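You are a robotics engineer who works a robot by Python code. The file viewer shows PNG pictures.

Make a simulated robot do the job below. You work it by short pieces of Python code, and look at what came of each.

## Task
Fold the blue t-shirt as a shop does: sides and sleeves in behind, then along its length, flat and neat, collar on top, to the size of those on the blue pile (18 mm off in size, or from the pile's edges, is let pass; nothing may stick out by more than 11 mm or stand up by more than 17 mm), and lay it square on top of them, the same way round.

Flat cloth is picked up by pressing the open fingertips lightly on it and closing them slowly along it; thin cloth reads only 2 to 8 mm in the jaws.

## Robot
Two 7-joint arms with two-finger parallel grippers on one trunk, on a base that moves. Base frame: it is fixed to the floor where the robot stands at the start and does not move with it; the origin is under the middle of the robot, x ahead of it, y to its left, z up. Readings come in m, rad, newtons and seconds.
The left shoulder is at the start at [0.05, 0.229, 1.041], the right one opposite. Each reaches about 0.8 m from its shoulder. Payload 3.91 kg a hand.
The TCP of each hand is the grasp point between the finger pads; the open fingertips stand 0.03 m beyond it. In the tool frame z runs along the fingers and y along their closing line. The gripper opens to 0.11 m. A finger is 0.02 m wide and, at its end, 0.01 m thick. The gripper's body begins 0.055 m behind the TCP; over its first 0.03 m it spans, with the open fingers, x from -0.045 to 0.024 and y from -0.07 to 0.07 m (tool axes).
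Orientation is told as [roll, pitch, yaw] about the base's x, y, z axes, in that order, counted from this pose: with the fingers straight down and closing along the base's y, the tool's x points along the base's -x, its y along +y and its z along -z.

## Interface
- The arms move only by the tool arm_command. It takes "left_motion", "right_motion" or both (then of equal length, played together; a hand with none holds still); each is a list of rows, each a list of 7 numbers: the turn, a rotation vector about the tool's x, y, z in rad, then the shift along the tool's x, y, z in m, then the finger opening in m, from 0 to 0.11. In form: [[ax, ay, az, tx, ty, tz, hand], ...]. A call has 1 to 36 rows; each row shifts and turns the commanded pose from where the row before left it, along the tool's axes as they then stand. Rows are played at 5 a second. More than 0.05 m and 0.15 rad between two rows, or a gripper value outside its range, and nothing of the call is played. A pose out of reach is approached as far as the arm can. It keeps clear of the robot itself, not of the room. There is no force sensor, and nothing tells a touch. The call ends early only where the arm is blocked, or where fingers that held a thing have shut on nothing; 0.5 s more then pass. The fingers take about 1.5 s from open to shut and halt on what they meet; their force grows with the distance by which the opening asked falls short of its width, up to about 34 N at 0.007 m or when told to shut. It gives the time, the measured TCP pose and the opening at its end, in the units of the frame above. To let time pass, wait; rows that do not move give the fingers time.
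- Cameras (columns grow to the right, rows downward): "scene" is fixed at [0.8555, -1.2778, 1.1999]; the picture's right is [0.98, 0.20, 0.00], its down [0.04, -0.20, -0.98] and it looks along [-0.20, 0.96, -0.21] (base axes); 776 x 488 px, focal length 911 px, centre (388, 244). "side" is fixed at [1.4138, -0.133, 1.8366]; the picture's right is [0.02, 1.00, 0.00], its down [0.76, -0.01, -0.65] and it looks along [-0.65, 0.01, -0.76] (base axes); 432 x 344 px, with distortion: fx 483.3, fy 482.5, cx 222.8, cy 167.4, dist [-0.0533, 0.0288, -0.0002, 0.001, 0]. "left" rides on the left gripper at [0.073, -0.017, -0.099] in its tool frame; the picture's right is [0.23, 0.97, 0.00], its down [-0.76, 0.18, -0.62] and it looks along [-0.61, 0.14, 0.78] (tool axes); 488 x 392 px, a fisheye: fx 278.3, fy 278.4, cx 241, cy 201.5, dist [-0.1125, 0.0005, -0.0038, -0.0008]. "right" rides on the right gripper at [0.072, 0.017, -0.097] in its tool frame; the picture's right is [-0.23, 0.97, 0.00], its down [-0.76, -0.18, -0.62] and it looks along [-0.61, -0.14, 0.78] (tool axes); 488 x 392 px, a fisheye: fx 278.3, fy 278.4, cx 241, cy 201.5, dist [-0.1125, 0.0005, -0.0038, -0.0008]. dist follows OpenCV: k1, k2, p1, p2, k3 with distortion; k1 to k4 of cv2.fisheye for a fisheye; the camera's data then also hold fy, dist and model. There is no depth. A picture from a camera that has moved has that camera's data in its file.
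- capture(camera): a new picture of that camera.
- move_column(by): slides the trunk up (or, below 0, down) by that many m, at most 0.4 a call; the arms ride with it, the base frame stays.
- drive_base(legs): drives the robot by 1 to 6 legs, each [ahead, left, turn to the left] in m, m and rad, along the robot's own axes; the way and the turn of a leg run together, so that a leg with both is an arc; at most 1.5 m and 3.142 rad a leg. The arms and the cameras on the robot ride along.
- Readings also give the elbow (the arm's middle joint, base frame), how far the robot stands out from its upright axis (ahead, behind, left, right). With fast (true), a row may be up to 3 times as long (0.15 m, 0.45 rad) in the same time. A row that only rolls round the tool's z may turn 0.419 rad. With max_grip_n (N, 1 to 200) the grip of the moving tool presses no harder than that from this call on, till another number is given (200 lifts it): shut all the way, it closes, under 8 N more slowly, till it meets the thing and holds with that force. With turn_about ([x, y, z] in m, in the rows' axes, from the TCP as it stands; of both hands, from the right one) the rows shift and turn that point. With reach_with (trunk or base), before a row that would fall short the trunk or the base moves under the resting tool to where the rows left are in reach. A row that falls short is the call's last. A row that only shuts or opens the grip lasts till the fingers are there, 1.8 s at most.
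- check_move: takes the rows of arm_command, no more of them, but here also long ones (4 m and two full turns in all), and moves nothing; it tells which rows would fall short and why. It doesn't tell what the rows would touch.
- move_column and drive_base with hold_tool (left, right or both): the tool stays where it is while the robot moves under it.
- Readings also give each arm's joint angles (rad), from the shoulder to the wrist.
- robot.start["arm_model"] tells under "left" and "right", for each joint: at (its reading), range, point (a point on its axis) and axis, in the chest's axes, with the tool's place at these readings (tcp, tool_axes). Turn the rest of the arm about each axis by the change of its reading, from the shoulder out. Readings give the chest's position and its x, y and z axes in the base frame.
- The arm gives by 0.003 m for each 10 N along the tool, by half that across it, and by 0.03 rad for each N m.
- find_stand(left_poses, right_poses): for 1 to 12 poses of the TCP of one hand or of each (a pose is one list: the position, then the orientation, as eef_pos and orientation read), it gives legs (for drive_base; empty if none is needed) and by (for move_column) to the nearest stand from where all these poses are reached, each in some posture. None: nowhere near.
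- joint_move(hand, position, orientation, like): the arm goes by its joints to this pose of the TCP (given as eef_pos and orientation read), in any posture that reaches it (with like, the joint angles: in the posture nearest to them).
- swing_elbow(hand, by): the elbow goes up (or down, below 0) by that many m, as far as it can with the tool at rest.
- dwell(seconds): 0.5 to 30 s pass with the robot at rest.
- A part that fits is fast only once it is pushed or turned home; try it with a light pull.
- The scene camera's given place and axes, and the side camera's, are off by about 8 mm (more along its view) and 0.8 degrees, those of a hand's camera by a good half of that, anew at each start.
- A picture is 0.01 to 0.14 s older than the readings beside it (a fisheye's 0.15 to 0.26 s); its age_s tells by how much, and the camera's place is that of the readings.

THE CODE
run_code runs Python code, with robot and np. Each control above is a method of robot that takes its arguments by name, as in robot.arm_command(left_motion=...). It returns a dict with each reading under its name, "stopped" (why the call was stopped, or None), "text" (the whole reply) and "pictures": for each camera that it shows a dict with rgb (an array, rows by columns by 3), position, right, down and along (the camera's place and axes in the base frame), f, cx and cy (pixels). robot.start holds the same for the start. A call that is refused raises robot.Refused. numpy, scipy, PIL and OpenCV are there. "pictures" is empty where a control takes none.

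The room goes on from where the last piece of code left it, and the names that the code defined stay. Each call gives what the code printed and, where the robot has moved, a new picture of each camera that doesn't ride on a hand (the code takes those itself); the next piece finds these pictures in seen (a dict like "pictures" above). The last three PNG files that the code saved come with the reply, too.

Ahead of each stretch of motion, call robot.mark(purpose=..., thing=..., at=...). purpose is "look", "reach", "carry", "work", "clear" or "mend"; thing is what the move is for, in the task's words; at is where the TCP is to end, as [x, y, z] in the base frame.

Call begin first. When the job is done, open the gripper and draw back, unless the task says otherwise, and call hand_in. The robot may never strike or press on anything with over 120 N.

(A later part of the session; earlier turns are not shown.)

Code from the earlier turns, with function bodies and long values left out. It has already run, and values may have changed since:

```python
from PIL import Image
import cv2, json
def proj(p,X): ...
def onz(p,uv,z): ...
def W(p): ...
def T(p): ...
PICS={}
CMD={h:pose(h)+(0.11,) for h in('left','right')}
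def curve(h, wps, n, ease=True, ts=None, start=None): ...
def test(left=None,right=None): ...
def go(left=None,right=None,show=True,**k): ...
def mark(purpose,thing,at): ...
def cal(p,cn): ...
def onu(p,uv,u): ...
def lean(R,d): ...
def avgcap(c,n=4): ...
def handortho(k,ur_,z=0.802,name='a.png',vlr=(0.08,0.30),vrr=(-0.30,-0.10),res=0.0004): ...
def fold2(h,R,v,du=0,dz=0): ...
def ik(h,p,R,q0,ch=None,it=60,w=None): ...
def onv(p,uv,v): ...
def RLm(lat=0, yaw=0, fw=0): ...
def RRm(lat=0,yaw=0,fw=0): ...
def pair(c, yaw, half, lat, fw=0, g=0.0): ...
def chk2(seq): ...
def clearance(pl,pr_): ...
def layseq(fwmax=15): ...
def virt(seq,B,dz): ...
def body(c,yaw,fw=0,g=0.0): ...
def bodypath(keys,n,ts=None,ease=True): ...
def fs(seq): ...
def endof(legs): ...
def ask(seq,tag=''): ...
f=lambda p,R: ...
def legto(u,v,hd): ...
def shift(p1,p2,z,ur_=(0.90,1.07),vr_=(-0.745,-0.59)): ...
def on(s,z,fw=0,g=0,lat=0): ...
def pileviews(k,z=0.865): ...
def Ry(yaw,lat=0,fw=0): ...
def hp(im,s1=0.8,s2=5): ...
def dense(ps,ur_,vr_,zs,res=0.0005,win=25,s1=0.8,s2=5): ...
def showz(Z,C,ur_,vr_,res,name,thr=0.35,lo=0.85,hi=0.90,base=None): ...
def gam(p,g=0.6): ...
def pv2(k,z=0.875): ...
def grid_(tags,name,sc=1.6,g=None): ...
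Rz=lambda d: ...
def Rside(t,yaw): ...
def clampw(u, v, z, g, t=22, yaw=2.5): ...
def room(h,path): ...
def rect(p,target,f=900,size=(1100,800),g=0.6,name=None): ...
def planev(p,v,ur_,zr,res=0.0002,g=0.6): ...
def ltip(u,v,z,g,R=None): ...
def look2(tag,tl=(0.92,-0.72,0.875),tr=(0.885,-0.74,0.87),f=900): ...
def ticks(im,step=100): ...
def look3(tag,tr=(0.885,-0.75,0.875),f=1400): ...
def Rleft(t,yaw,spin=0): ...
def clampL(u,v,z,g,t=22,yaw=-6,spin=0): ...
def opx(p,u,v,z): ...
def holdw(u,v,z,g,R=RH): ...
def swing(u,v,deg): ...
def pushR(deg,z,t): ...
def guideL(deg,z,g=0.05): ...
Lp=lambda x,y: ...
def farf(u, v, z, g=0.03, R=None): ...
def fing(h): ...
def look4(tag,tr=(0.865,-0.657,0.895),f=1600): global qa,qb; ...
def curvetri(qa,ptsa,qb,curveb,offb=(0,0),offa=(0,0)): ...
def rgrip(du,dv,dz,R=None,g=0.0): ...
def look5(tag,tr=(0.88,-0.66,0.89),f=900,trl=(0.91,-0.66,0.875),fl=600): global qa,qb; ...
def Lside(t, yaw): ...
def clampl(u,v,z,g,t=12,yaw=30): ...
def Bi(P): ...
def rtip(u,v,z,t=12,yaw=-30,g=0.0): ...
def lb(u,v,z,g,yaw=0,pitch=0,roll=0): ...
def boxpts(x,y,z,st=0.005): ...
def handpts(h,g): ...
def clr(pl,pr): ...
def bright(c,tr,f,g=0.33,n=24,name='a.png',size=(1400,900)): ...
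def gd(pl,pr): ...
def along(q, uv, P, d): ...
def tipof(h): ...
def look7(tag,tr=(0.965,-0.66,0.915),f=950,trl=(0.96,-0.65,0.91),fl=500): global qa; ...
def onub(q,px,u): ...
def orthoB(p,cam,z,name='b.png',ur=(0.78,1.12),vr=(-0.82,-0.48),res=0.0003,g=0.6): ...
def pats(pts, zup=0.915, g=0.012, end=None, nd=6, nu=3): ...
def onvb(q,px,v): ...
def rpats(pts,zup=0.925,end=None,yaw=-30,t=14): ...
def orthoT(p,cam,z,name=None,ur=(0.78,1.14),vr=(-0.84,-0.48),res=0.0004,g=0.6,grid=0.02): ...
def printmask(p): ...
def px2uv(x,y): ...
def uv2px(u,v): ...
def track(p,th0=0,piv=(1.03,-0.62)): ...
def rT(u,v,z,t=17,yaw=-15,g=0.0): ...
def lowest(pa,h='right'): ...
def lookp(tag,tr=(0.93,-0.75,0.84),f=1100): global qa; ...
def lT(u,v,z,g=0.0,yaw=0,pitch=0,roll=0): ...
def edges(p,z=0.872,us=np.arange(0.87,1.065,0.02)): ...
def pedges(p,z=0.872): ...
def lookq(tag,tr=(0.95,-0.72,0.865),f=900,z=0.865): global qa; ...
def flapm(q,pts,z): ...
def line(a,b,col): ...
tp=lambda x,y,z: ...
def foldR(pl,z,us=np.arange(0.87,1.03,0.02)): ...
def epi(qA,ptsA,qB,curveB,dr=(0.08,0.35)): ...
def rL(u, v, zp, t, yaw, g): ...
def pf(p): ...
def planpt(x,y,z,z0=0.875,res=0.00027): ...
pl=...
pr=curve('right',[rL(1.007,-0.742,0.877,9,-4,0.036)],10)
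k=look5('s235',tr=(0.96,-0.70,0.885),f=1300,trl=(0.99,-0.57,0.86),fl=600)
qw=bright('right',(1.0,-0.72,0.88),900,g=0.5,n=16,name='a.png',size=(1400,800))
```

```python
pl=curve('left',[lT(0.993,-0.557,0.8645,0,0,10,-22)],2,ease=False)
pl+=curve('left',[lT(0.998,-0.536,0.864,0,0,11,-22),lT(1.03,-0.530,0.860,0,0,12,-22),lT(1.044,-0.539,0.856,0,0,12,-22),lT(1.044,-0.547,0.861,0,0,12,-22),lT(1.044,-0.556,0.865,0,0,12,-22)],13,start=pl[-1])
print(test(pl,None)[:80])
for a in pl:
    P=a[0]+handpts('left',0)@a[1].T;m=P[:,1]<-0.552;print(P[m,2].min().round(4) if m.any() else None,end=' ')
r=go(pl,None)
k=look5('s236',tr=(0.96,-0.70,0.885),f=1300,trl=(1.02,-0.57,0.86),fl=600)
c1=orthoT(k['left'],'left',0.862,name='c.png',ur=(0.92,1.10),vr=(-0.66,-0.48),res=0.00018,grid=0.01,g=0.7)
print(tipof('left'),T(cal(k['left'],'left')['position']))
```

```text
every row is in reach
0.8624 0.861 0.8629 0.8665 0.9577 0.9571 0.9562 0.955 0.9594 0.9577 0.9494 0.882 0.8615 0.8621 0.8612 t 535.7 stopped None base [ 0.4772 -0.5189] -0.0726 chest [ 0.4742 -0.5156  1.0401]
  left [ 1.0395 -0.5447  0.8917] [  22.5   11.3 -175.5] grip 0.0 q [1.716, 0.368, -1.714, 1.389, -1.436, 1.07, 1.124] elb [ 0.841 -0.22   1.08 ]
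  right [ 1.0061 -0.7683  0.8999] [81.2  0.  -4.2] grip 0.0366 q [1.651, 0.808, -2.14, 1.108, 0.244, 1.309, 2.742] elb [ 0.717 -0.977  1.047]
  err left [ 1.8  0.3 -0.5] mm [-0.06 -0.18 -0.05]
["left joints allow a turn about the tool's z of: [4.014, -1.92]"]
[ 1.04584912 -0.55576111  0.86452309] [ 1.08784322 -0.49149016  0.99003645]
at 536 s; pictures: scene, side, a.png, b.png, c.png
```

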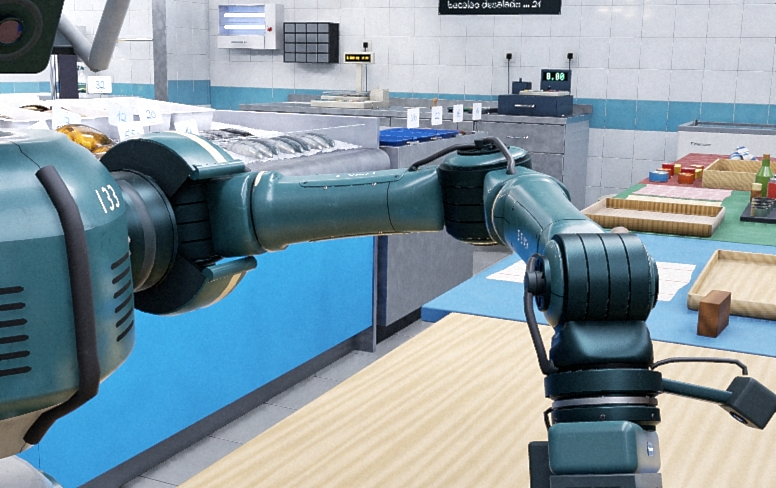

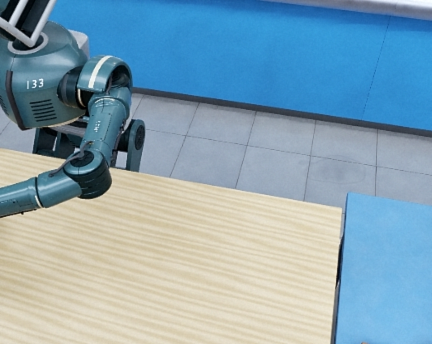

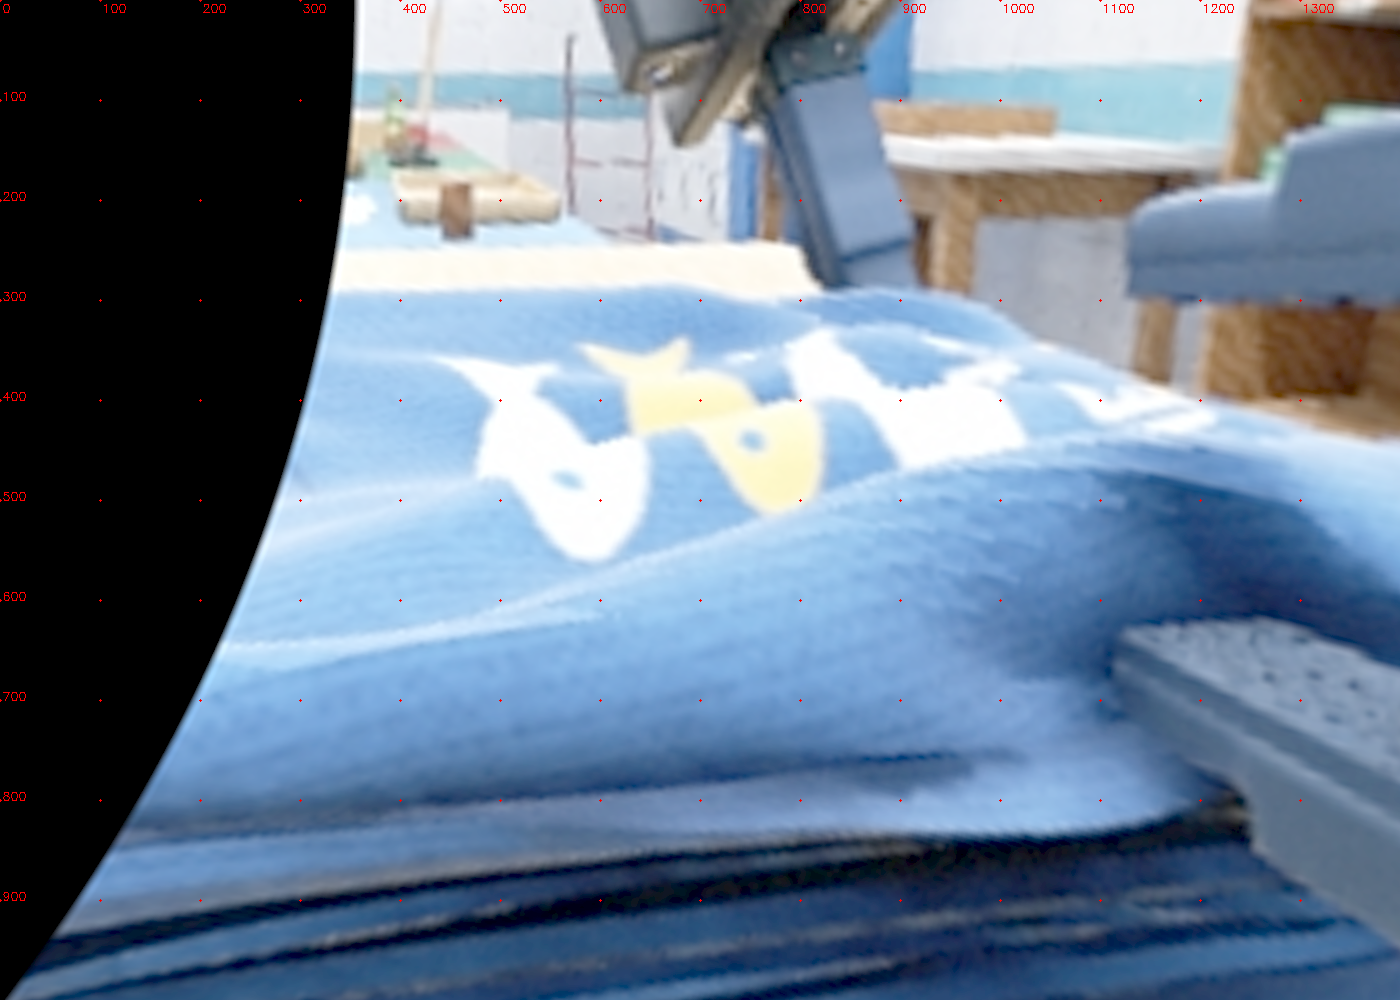

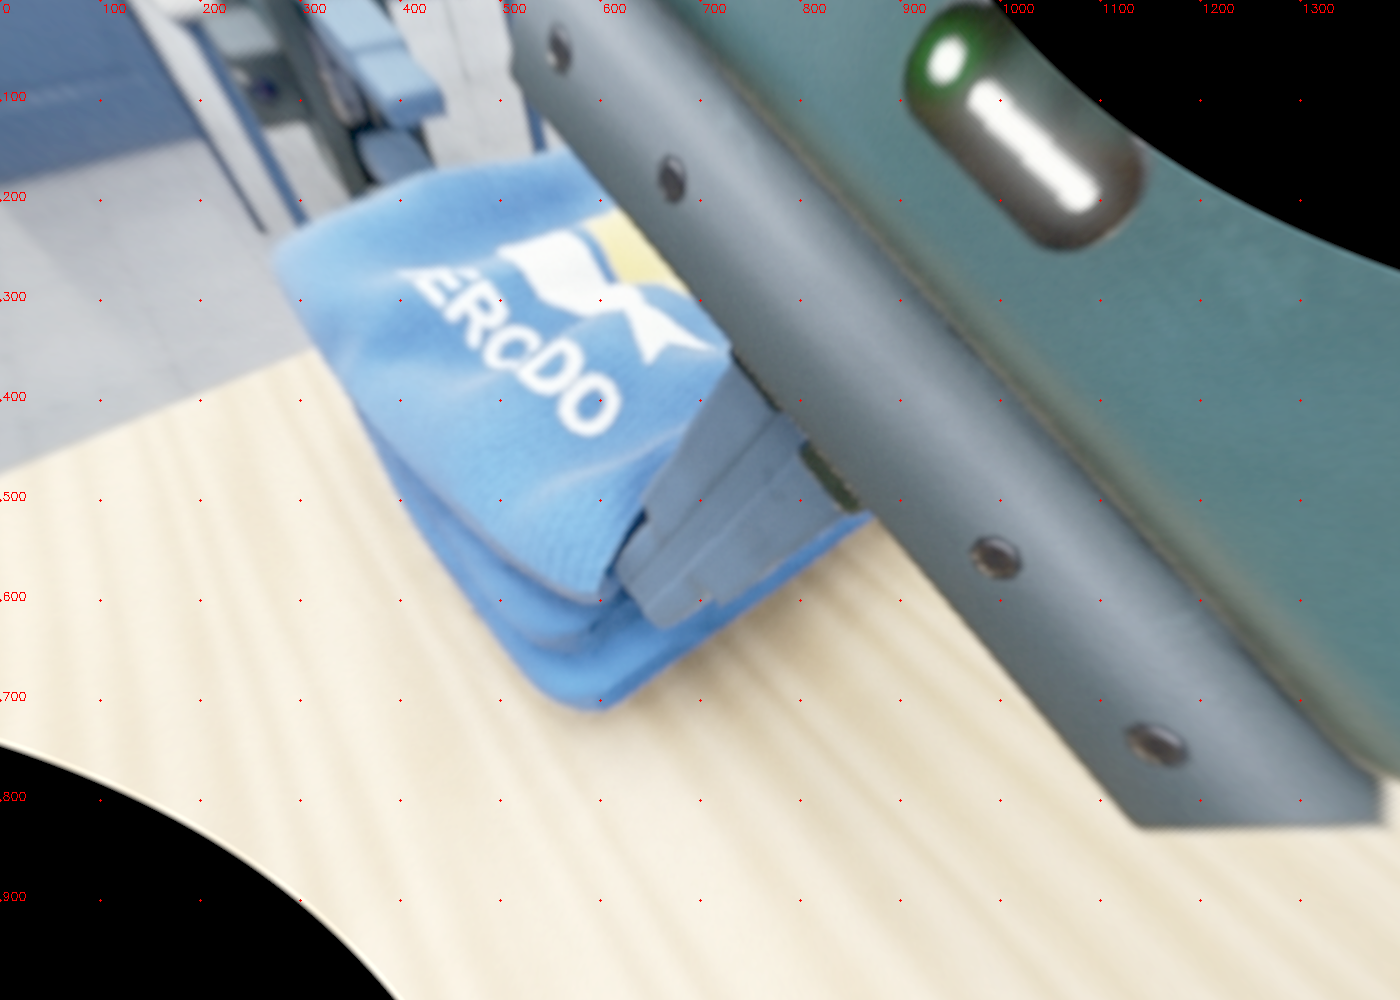

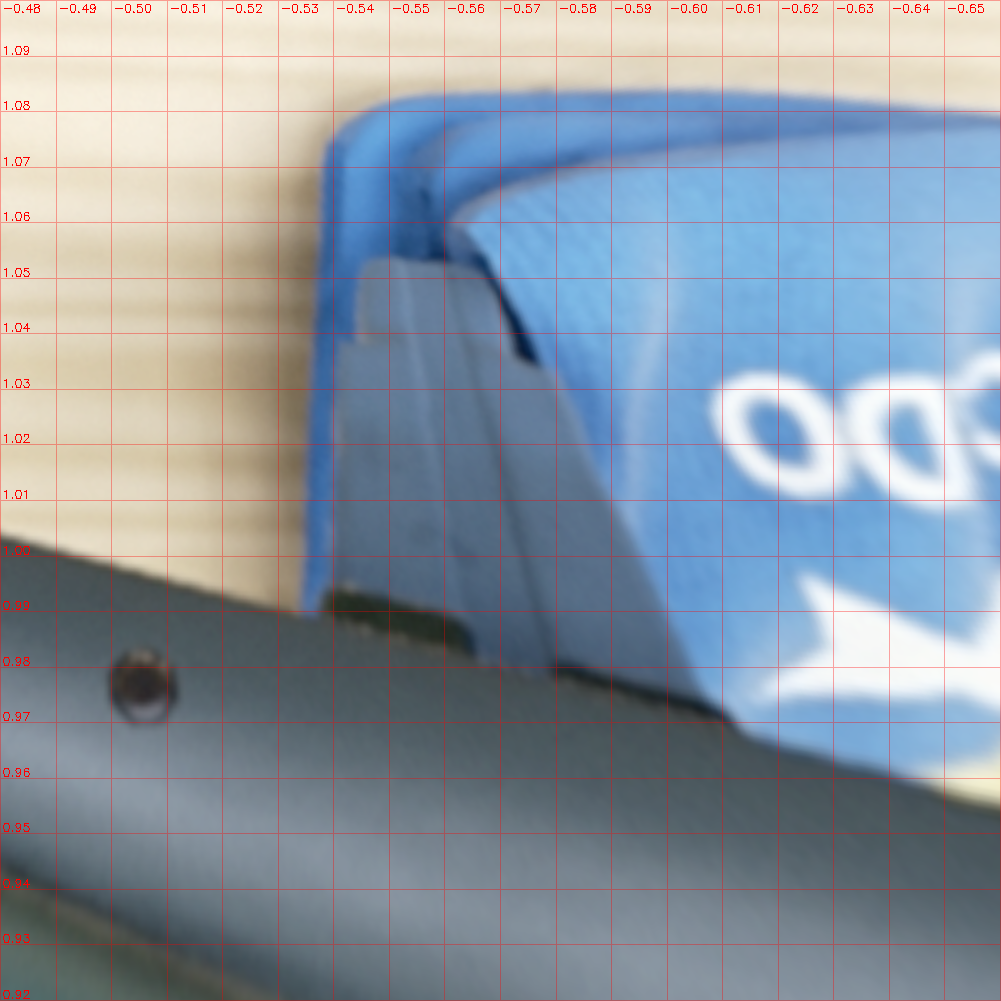

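```python
pl=curve('left',[lT(1.043,-0.548,0.885,0,0,12,-22),lT(1.03,-0.58,0.925,0,-1,14,-22),lT(1.004,-0.705,0.922,0,-5,20,-25),lT(1.001,-0.712,0.874,0,-5,20,-25)],16)
print(test(pl,None)[:80],clr(pl,[CMD['right']]*len(pl))[-6:])
pr=curve('right',[rL(1.007,-0.770,0.881,10,-4,0.02),rT(1.006,-0.770,0.907,13,-4,0.0),rT(1.005,-0.742,0.915,14,-4,0.0)],10)
pr+=curve('right',[rT(1.005,-0.734,0.883,14,-4,0.0)],6,start=pr[-1])
print(clr([pl[-1]]*len(pr),pr))
if test(pl,None).startswith('every') and min(clr(pl,[CMD['right']]*len(pl)))>0.008 and min(clr([pl[-1]]*len(pr),pr))>0.008:
    mark('work','blue t-shirt: press its tucked edge flat',pl[-1][0])
    r=go(pl,None)
    print(test(None,pr)[:60])
    mark('work','blue t-shirt: press its tucked edge flat',pr[-1][0])
    r=go(None,pr)
    k=look5('s237',tr=(1.0,-0.74,0.88),f=900,trl=(1.0,-0.70,0.875),fl=600)
```

```text
every row is in reach [0.03, 0.021, 0.017, 0.015, 0.016, 0.018]
[0.022, 0.032, 0.041, 0.044, 0.046, 0.049, 0.046, 0.039, 0.029, 0.023, 0.022, 0.019, 0.016, 0.013, 0.012, 0.013]
t 539.3 stopped None base [ 0.4772 -0.5189] -0.0726 chest [ 0.4742 -0.5155  1.0406]
  left [ 0.9941 -0.6984  0.8983] [  26.2   18.1 -176.4] grip 0.0 q [1.747, 0.0, -1.751, 1.281, -1.592, 0.949, 1.407] elb [ 0.845 -0.334  1.092]
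  right [ 1.006  -0.7682  0.9001] [81.1  0.  -4.2] grip 0.0366 q [1.649, 0.806, -2.14, 1.108, 0.244, 1.311, 2.74] elb [ 0.717 -0.977  1.048]
  err left [ 2.3  0.8 -1.2] mm [ 0.2  -0.03 -0.08]
["left joints allow a turn about the tool's z of: [4.363, -1.571]"]
every row is in reach
t 542.9 stopped None base [ 0.4772 -0.5189] -0.0726 chest [ 0.4743 -0.5153  1.0414]
  left [ 0.9941 -0.6983  0.8986] [  26.2   18.1 -176.3] grip 0.0 q [1.747, 0.0, -1.752, 1.281, -1.592, 0.949, 1.407] elb [ 0.845 -0.334  1.092]
  right [ 1.0039 -0.7628  0.8911] [76.2  0.2 -4. ] grip 0.0 q [1.695, 0.799, -2.19, 1.147, 0.195, 1.255, 2.758] elb [ 0.718 -0.976  1.058]
  err right [1.  0.2 0.8] mm [0.22 0.21 0.01]
["right joints allow a turn about the tool's z of: [0.349, -6.283]"]
at 543 s; pictures: scene, side, a.png, b.png
```

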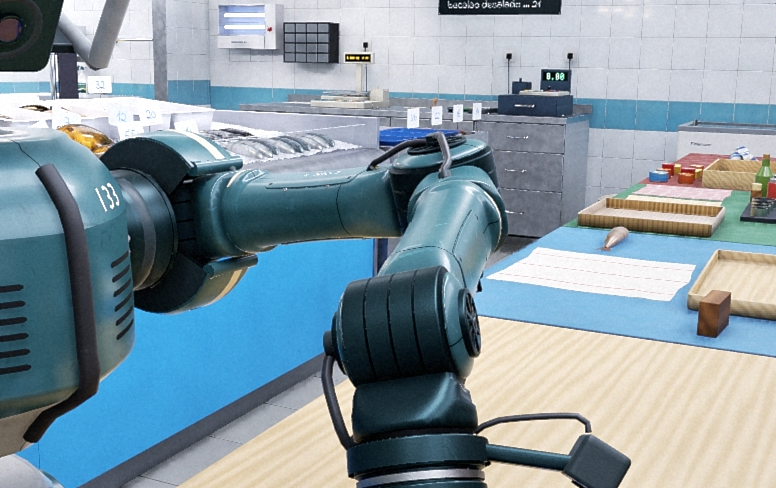

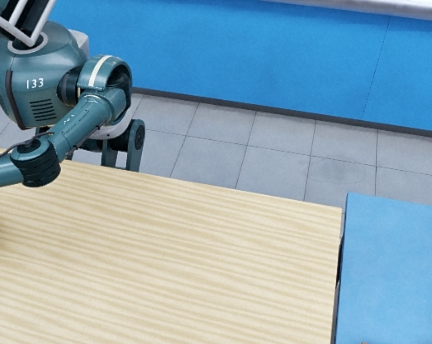

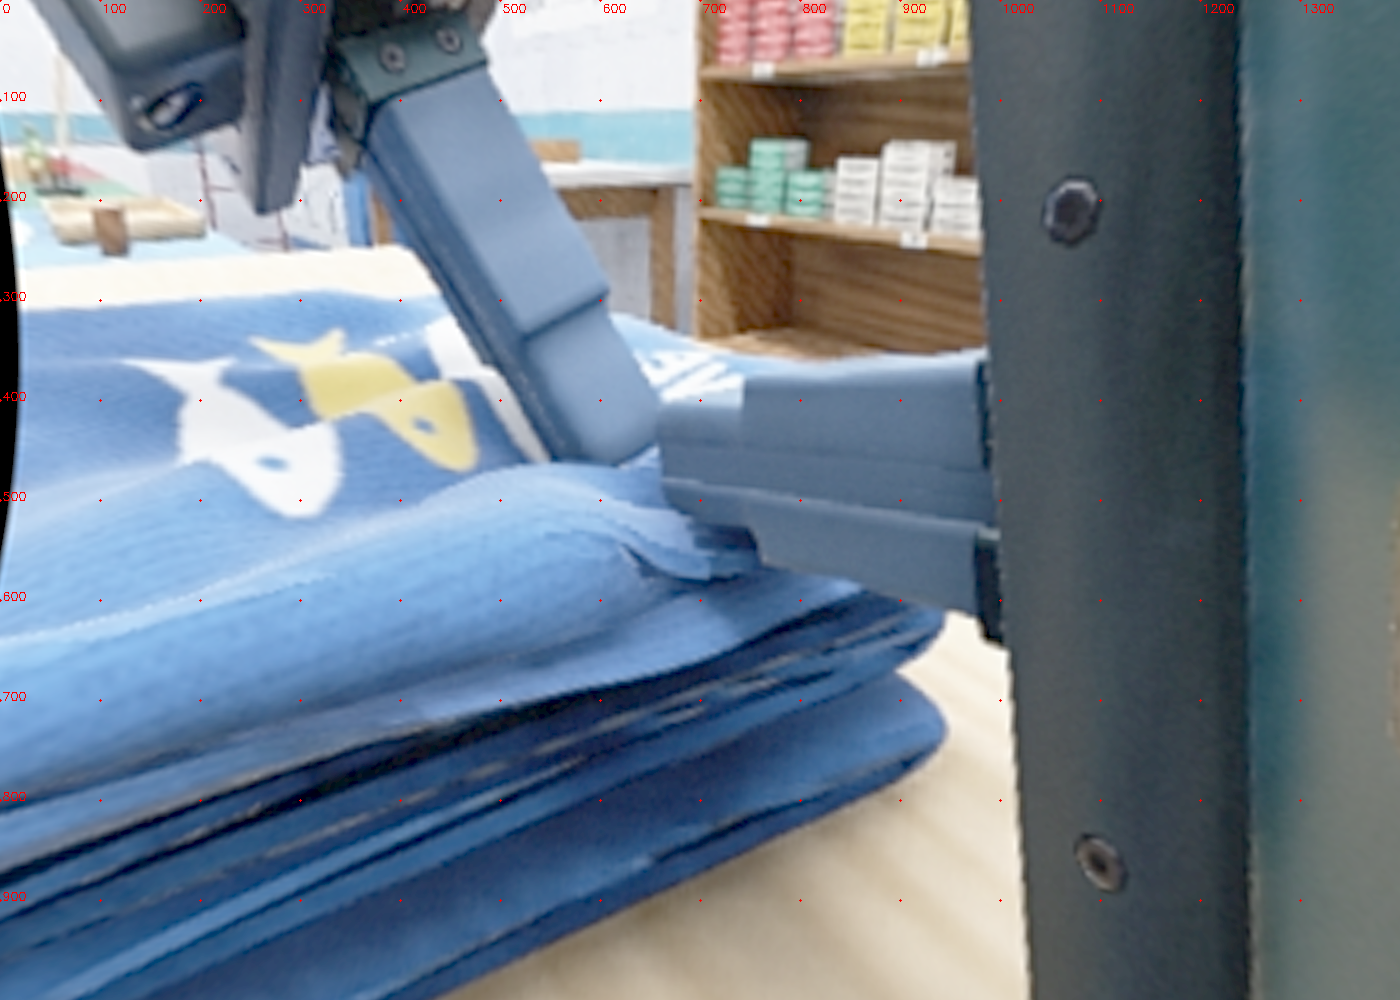

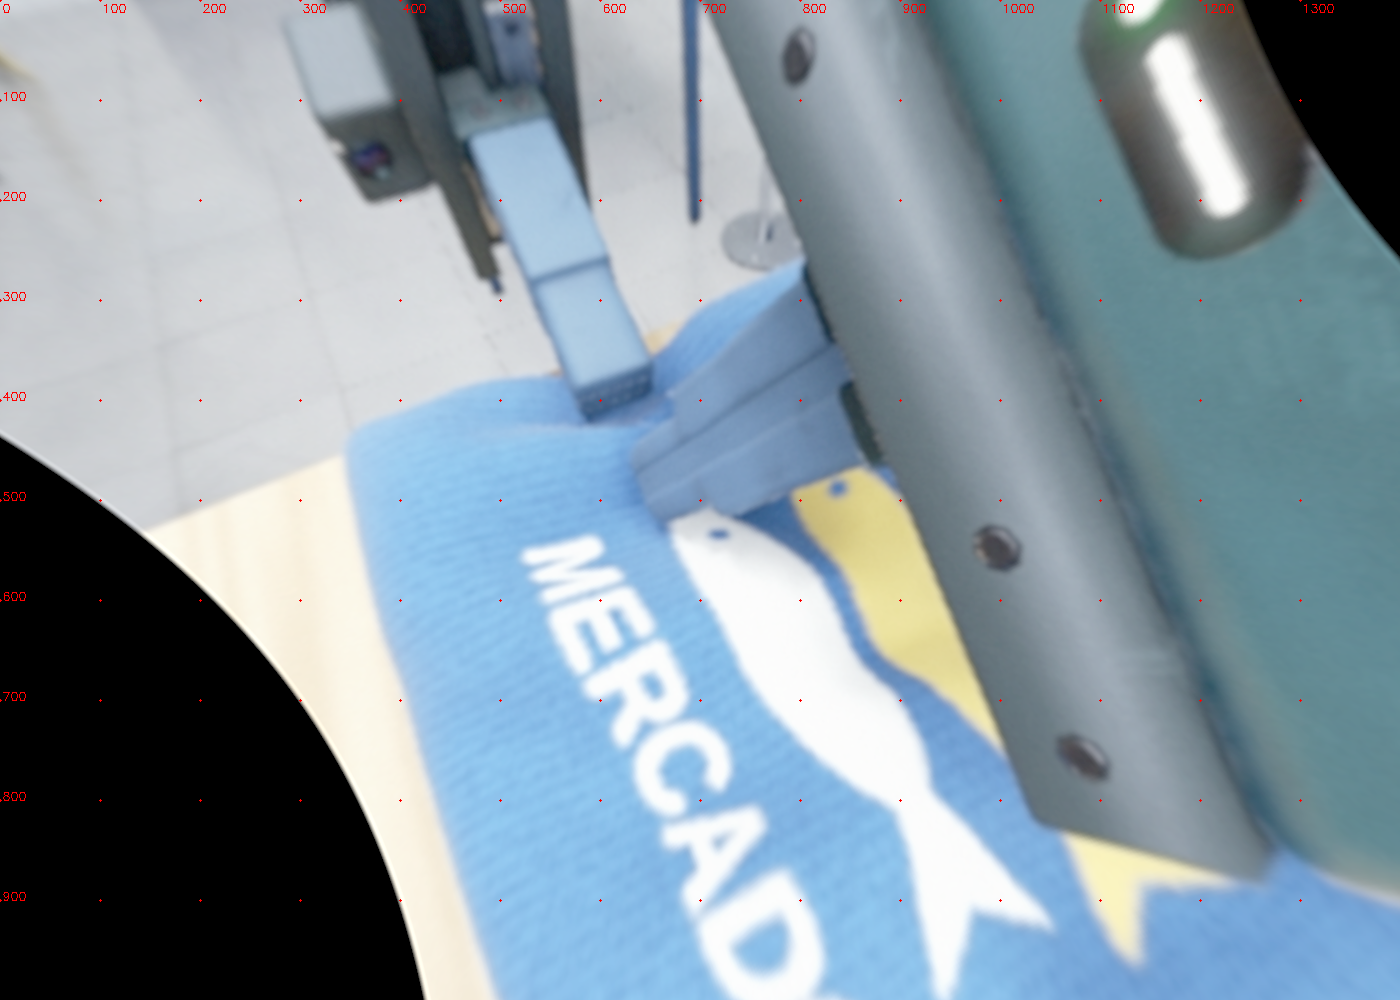

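```python
pr=curve('right',[rT(1.005,-0.734,0.880,14,-4,0.0)],2,ease=False)
pr+=curve('right',[rT(1.004,-0.738,0.908,14,-4,0.0),rT(0.99,-0.80,0.905,11,-8,0.0),rT(0.95,-0.86,0.86,5,-12,0.0)],14,start=pr[-1])
pl=[CMD['left']]*4
pl+=curve('left',[lT(1.0,-0.708,0.912,0,-5,20,-25),lT(0.985,-0.64,0.95,0,-2,14,-8),lT(0.975,-0.575,0.95,0,0,10,0)],12,start=pl[-1])
print(test(pl,pr)[:80],clr(pl,pr))
mark('reach','blue t-shirt: its left side',pl[-1][0])
r=go(pl,pr)
k=look5('s238',tr=(0.96,-0.70,0.885),f=1300,trl=(0.97,-0.62,0.875),fl=500)
qw=bright('right',(0.97,-0.69,0.88),1700,g=0.6,n=20,name='a.png',size=(1400,500));k['qw']=qw
c1=orthoT(k['left'],'left',0.866,name='c.png',ur=(0.80,1.10),vr=(-0.80,-0.50),res=0.00027,grid=0.01,g=0.7)
E=pedges(k['left'],0.866);print(T(qw['position']),T(cal(k['left'],'left')['position']))
def hline(q,im,zs=(0.86,0.88,0.89,0.90),v=-0.58):
    im=im.copy()
    for z in zs:
        P=np.array([W(np.array([u,v,z])) for u in (0.8,1.25)]);uv=proj(q,P).astype(int);cv2.line(im,tuple(map(int,uv[0])),tuple(map(int,uv[1])),(255,0,0) if z==0.89 else (0,160,0),1)
    for u in np.arange(0.84,1.09,0.02):
        uv=proj(q,W(np.array([u,v,0.90]))).ravel().astype(int);cv2.putText(im,'%.2f'%u,(int(uv[0])-14,int(uv[1])-6),0,0.4,(255,0,0),1);cv2.line(im,(int(uv[0]),int(uv[1])-4),(int(uv[0]),int(uv[1])+4),(255,0,0),1)
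    return im
Image.fromarray(hline(qw,qw['rgb'],zs=(0.89,0.90))).save('a.png')
```

```text
every row is in reach [0.013, 0.012, 0.012, 0.013, 0.016, 0.027, 0.044, 0.071, 0.099, 0.127, 0.156, 0.185, 0.211, 0.236, 0.256, 0.265]
t 546.6 stopped None base [ 0.4772 -0.5189] -0.0726 chest [ 0.4743 -0.5154  1.0415]
  left [ 0.972  -0.5747  0.9785] [-1.000e-01  1.030e+01 -1.799e+02] grip 0.0 q [1.969, 0.12, -1.724, 1.337, -1.337, 1.515, 1.269] elb [ 0.829 -0.295  1.159]
  right [ 0.9448 -0.8891  0.8635] [ 84.7   0.1 -11.8] grip 0.0 q [1.576, 1.066, -2.194, 1.105, 0.274, 1.454, 2.606] elb [ 0.651 -1.023  1.031]
  err left [ 2.2  0.3 -1. ] mm [ 0.06 -0.31  0.11]
  err right [1.1 0.2 0.9] mm [-0.29  0.18  0.22]
["left joints allow a turn about the tool's z of: [4.189, -1.745]", "right joints allow a turn about the tool's z of: [0.524, -5.934]"]
u     [0.87 0.89 0.91 0.93 0.95 0.97 0.99 1.01 1.03 1.05]
left  [-549. -545. -546. -547. -547. -548. -550. -550. -552. -552.]
right [-761. -764. -766. -765. -766. -765. -760. -763. -769. -767.]
width [212. 219. 220. 218. 218. 217. 210. 213. 218. 215.]
[ 0.84710677 -0.97208604  0.89462152] [ 1.02349248 -0.56176813  1.08792894]
at 547 s; pictures: scene, side, b.png, c.png, a.png
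```

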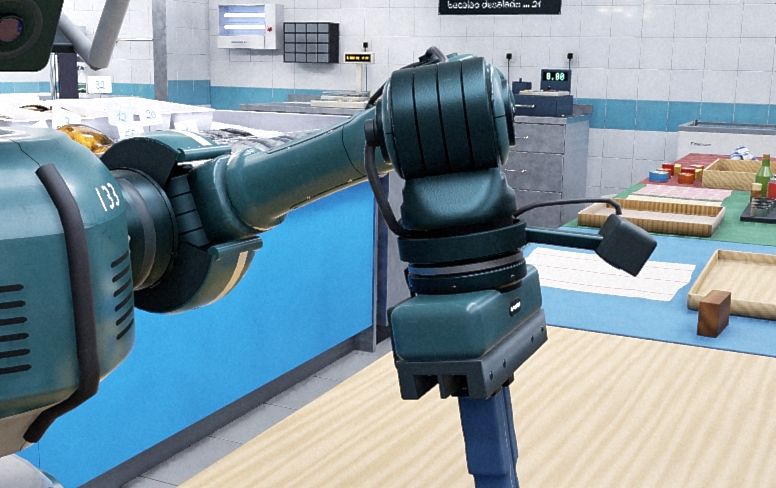

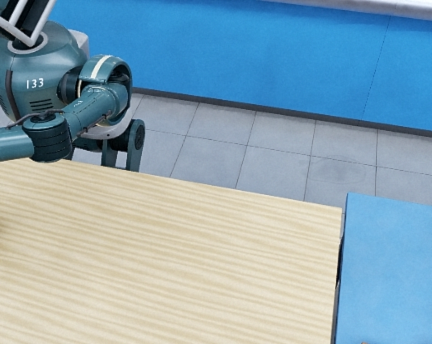

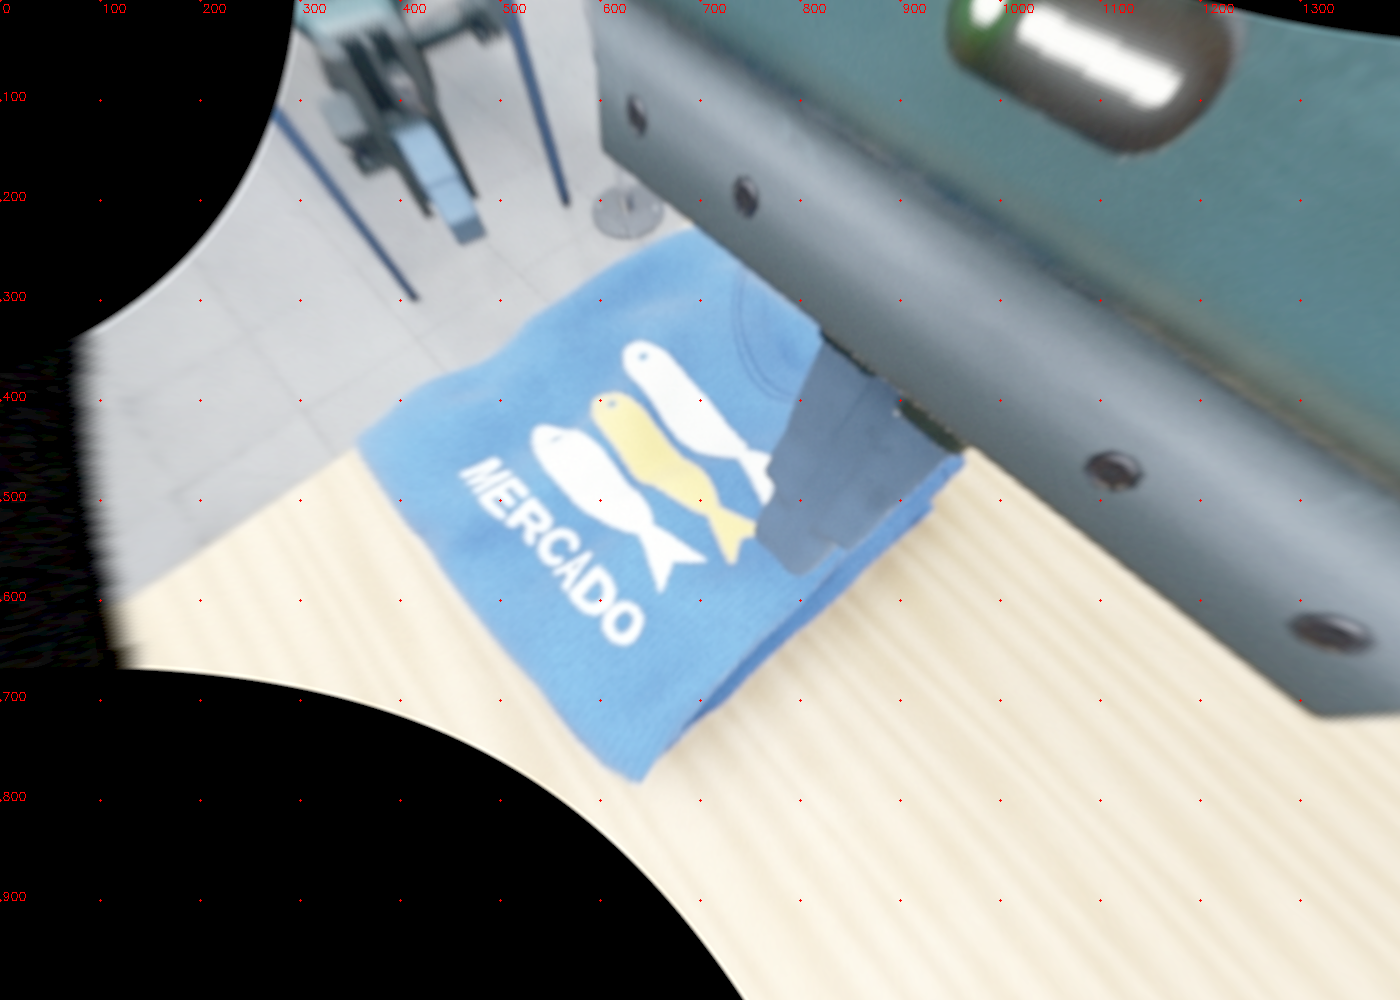

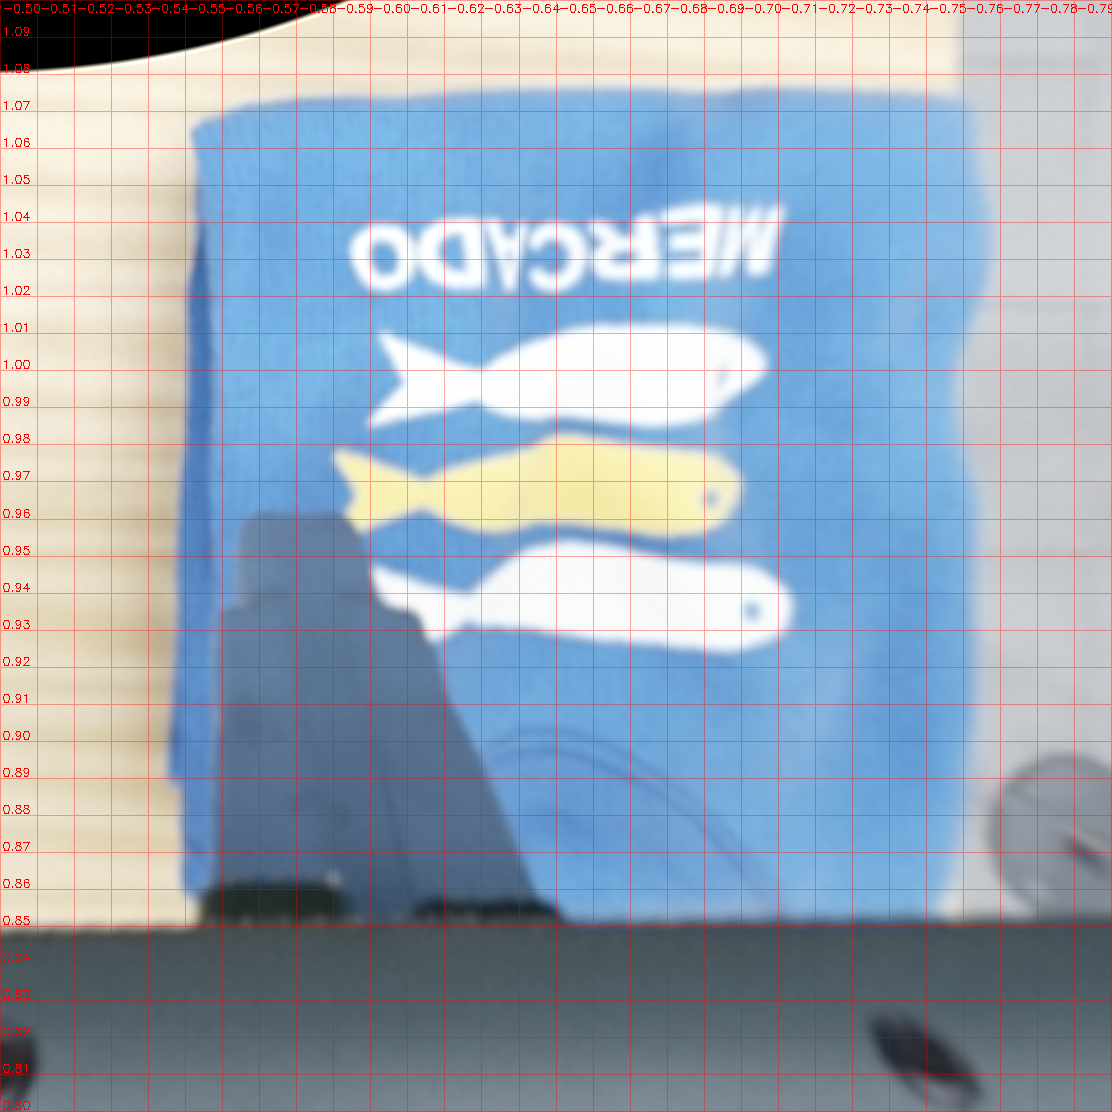

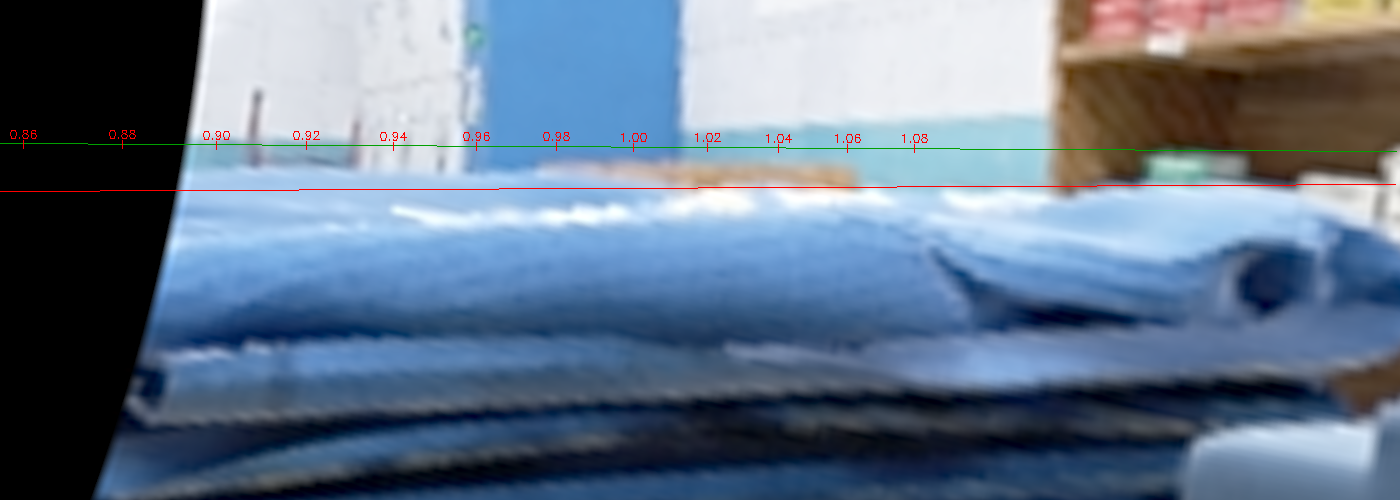

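```python
q=PICS['s237']['qa']
for px in [(50,309),(150,305),(250,297),(330,291),(400,298)]:
    print(px,[T(onz(q,px,z)).round(3).ravel().tolist() for z in (0.893,0.895)])
L=avgcap('left')
c1=orthoT(L,'left',0.862,name='c.png',ur=(0.84,1.09),vr=(-0.60,-0.52),res=0.00018,grid=0.01,g=0.9)
A=np.array(Image.open('c.png').convert('RGB'));Image.fromarray(np.rot90(A,-1)).save('c.png')
```

```text
(50, 309) [[0.919, -0.557, 0.893], [0.919, -0.57, 0.895]]
(150, 305) [[0.941, -0.566, 0.893], [0.94, -0.579, 0.895]]
(250, 297) [[0.966, -0.568, 0.893], [0.964, -0.581, 0.895]]
(330, 291) [[0.987, -0.571, 0.893], [0.984, -0.583, 0.895]]
(400, 298) [[1.0, -0.595, 0.893], [0.996, -0.606, 0.895]]
at 547 s; pictures: c.png
```

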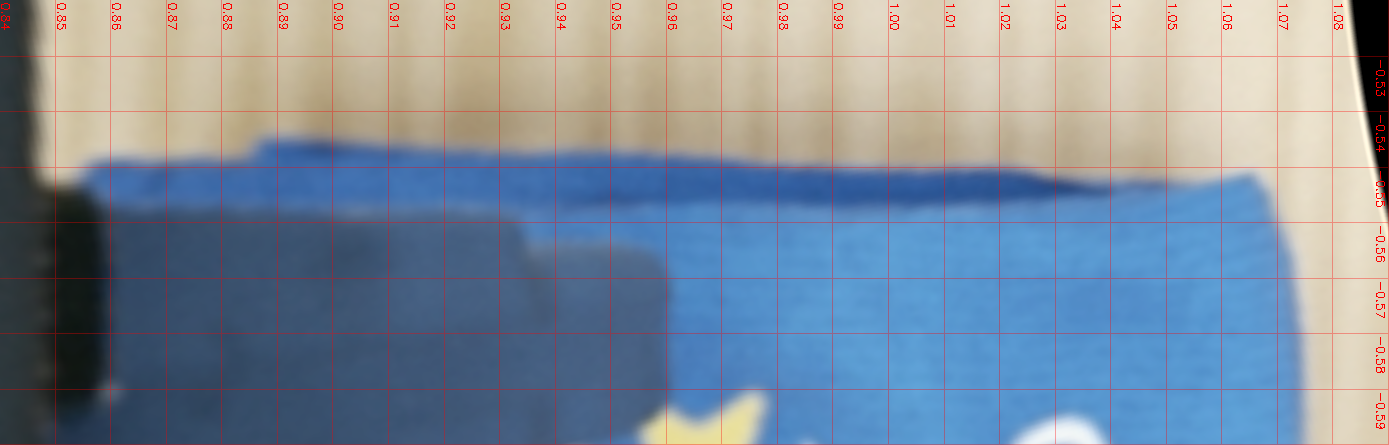

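```python
pl=[];st=None
for i,u in enumerate((0.903,0.929,0.955,0.980)):
    w=[lT(u-0.002,-0.576,0.905 if i==0 else 0.900,0,0,6,0),lT(u,-0.577,0.869,0,0,6,0)]
    if i: w=[lT(u-0.025,-0.577,0.897,0,0,6,0)]+w
    pl+=curve('left',w,8,start=st);st=pl[-1]
print(len(pl),test(pl,None)[:80])
mark('work','blue t-shirt: pat its left side flat',pl[-1][0])
r=go(pl,None)
pl=curve('left',[lT(0.978,-0.58,0.91,0,0,6,0),lT(0.95,-0.65,0.99,0,-25,6,0),lT(0.92,-0.712,1.02,0,-62,5,0)],16)
print(test(pl,None)[:80],min(clr(pl,[CMD['right']]*len(pl))))
if test(pl,None).startswith('every'):
    mark('look','blue t-shirt: its right edge against the pile',pl[-1][0])
    r=go(pl,None)
    k=look5('s239',tr=(0.96,-0.70,0.885),f=1300,trl=(0.95,-0.70,0.875),fl=500)
    qw=bright('right',(0.97,-0.69,0.88),1700,g=0.6,n=20,name='a.png',size=(1400,500));k['qw']=qw
    Image.fromarray(hline(qw,qw['rgb'],zs=(0.89,0.90))).save('a.png')
    c1=orthoT(k['left'],'left',0.872,name='c.png',ur=(0.80,1.10),vr=(-0.82,-0.52),res=0.00027,grid=0.01,g=0.7)
    E=pedges(k['left'],0.872);print(T(cal(k['left'],'left')['position']))
```

```text
32 every row is in reach
t 553.3 stopped None base [ 0.4772 -0.5189] -0.0726 chest [ 0.4742 -0.5154  1.0409]
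  left [ 0.9784 -0.5766  0.8991] [  0.    6.3 180. ] grip 0.0 q [1.827, 0.105, -1.787, 1.314, -1.379, 1.424, 1.253] elb [ 0.842 -0.3    1.115]
  right [ 0.945  -0.8887  0.8638] [ 84.7   0.1 -11.8] grip 0.0 q [1.578, 1.066, -2.194, 1.107, 0.274, 1.452, 2.609] elb [ 0.651 -1.022  1.03 ]
  err left [1.6 0.4 0.3] mm [-0.   -0.3  -0.01]
["left joints allow a turn about the tool's z of: [4.189, -1.745]"]
every row is in reach 0.202
t 557.9 stopped None base [ 0.4772 -0.5189] -0.0726 chest [ 0.474  -0.5157  1.0408]
  left [ 0.9199 -0.7105  1.0487] [ -0.4   5.  117.9] grip 0.0 q [1.998, -0.339, -1.506, 0.74, -1.251, 1.724, 0.122] elb [ 0.791 -0.432  1.161]
  right [ 0.945  -0.8888  0.8636] [ 84.7   0.2 -11.8] grip 0.0 q [1.578, 1.066, -2.194, 1.107, 0.274, 1.452, 2.609] elb [ 0.651 -1.022  1.03 ]
  err left [ 1.1 -0.8 -1.2] mm [ 0.2  -0.35 -0.09]
["left joints allow a turn about the tool's z of: [3.142, -2.967]"]
u     [0.87 0.89 0.91 0.93 0.95 0.97 0.99 1.01 1.03 1.05]
left  [-546. -547. -548. -548. -549. -548. -550. -550. -550. -549.]
right [-751. -753. -754. -755. -756. -757. -757. -758. -759. -758.]
width [206. 206. 206. 206. 207. 209. 207. 208. 209. 209.]
[ 0.95851164 -0.7594334   1.15270235]
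at 558 s; pictures: scene, side, b.png, a.png, c.png
```

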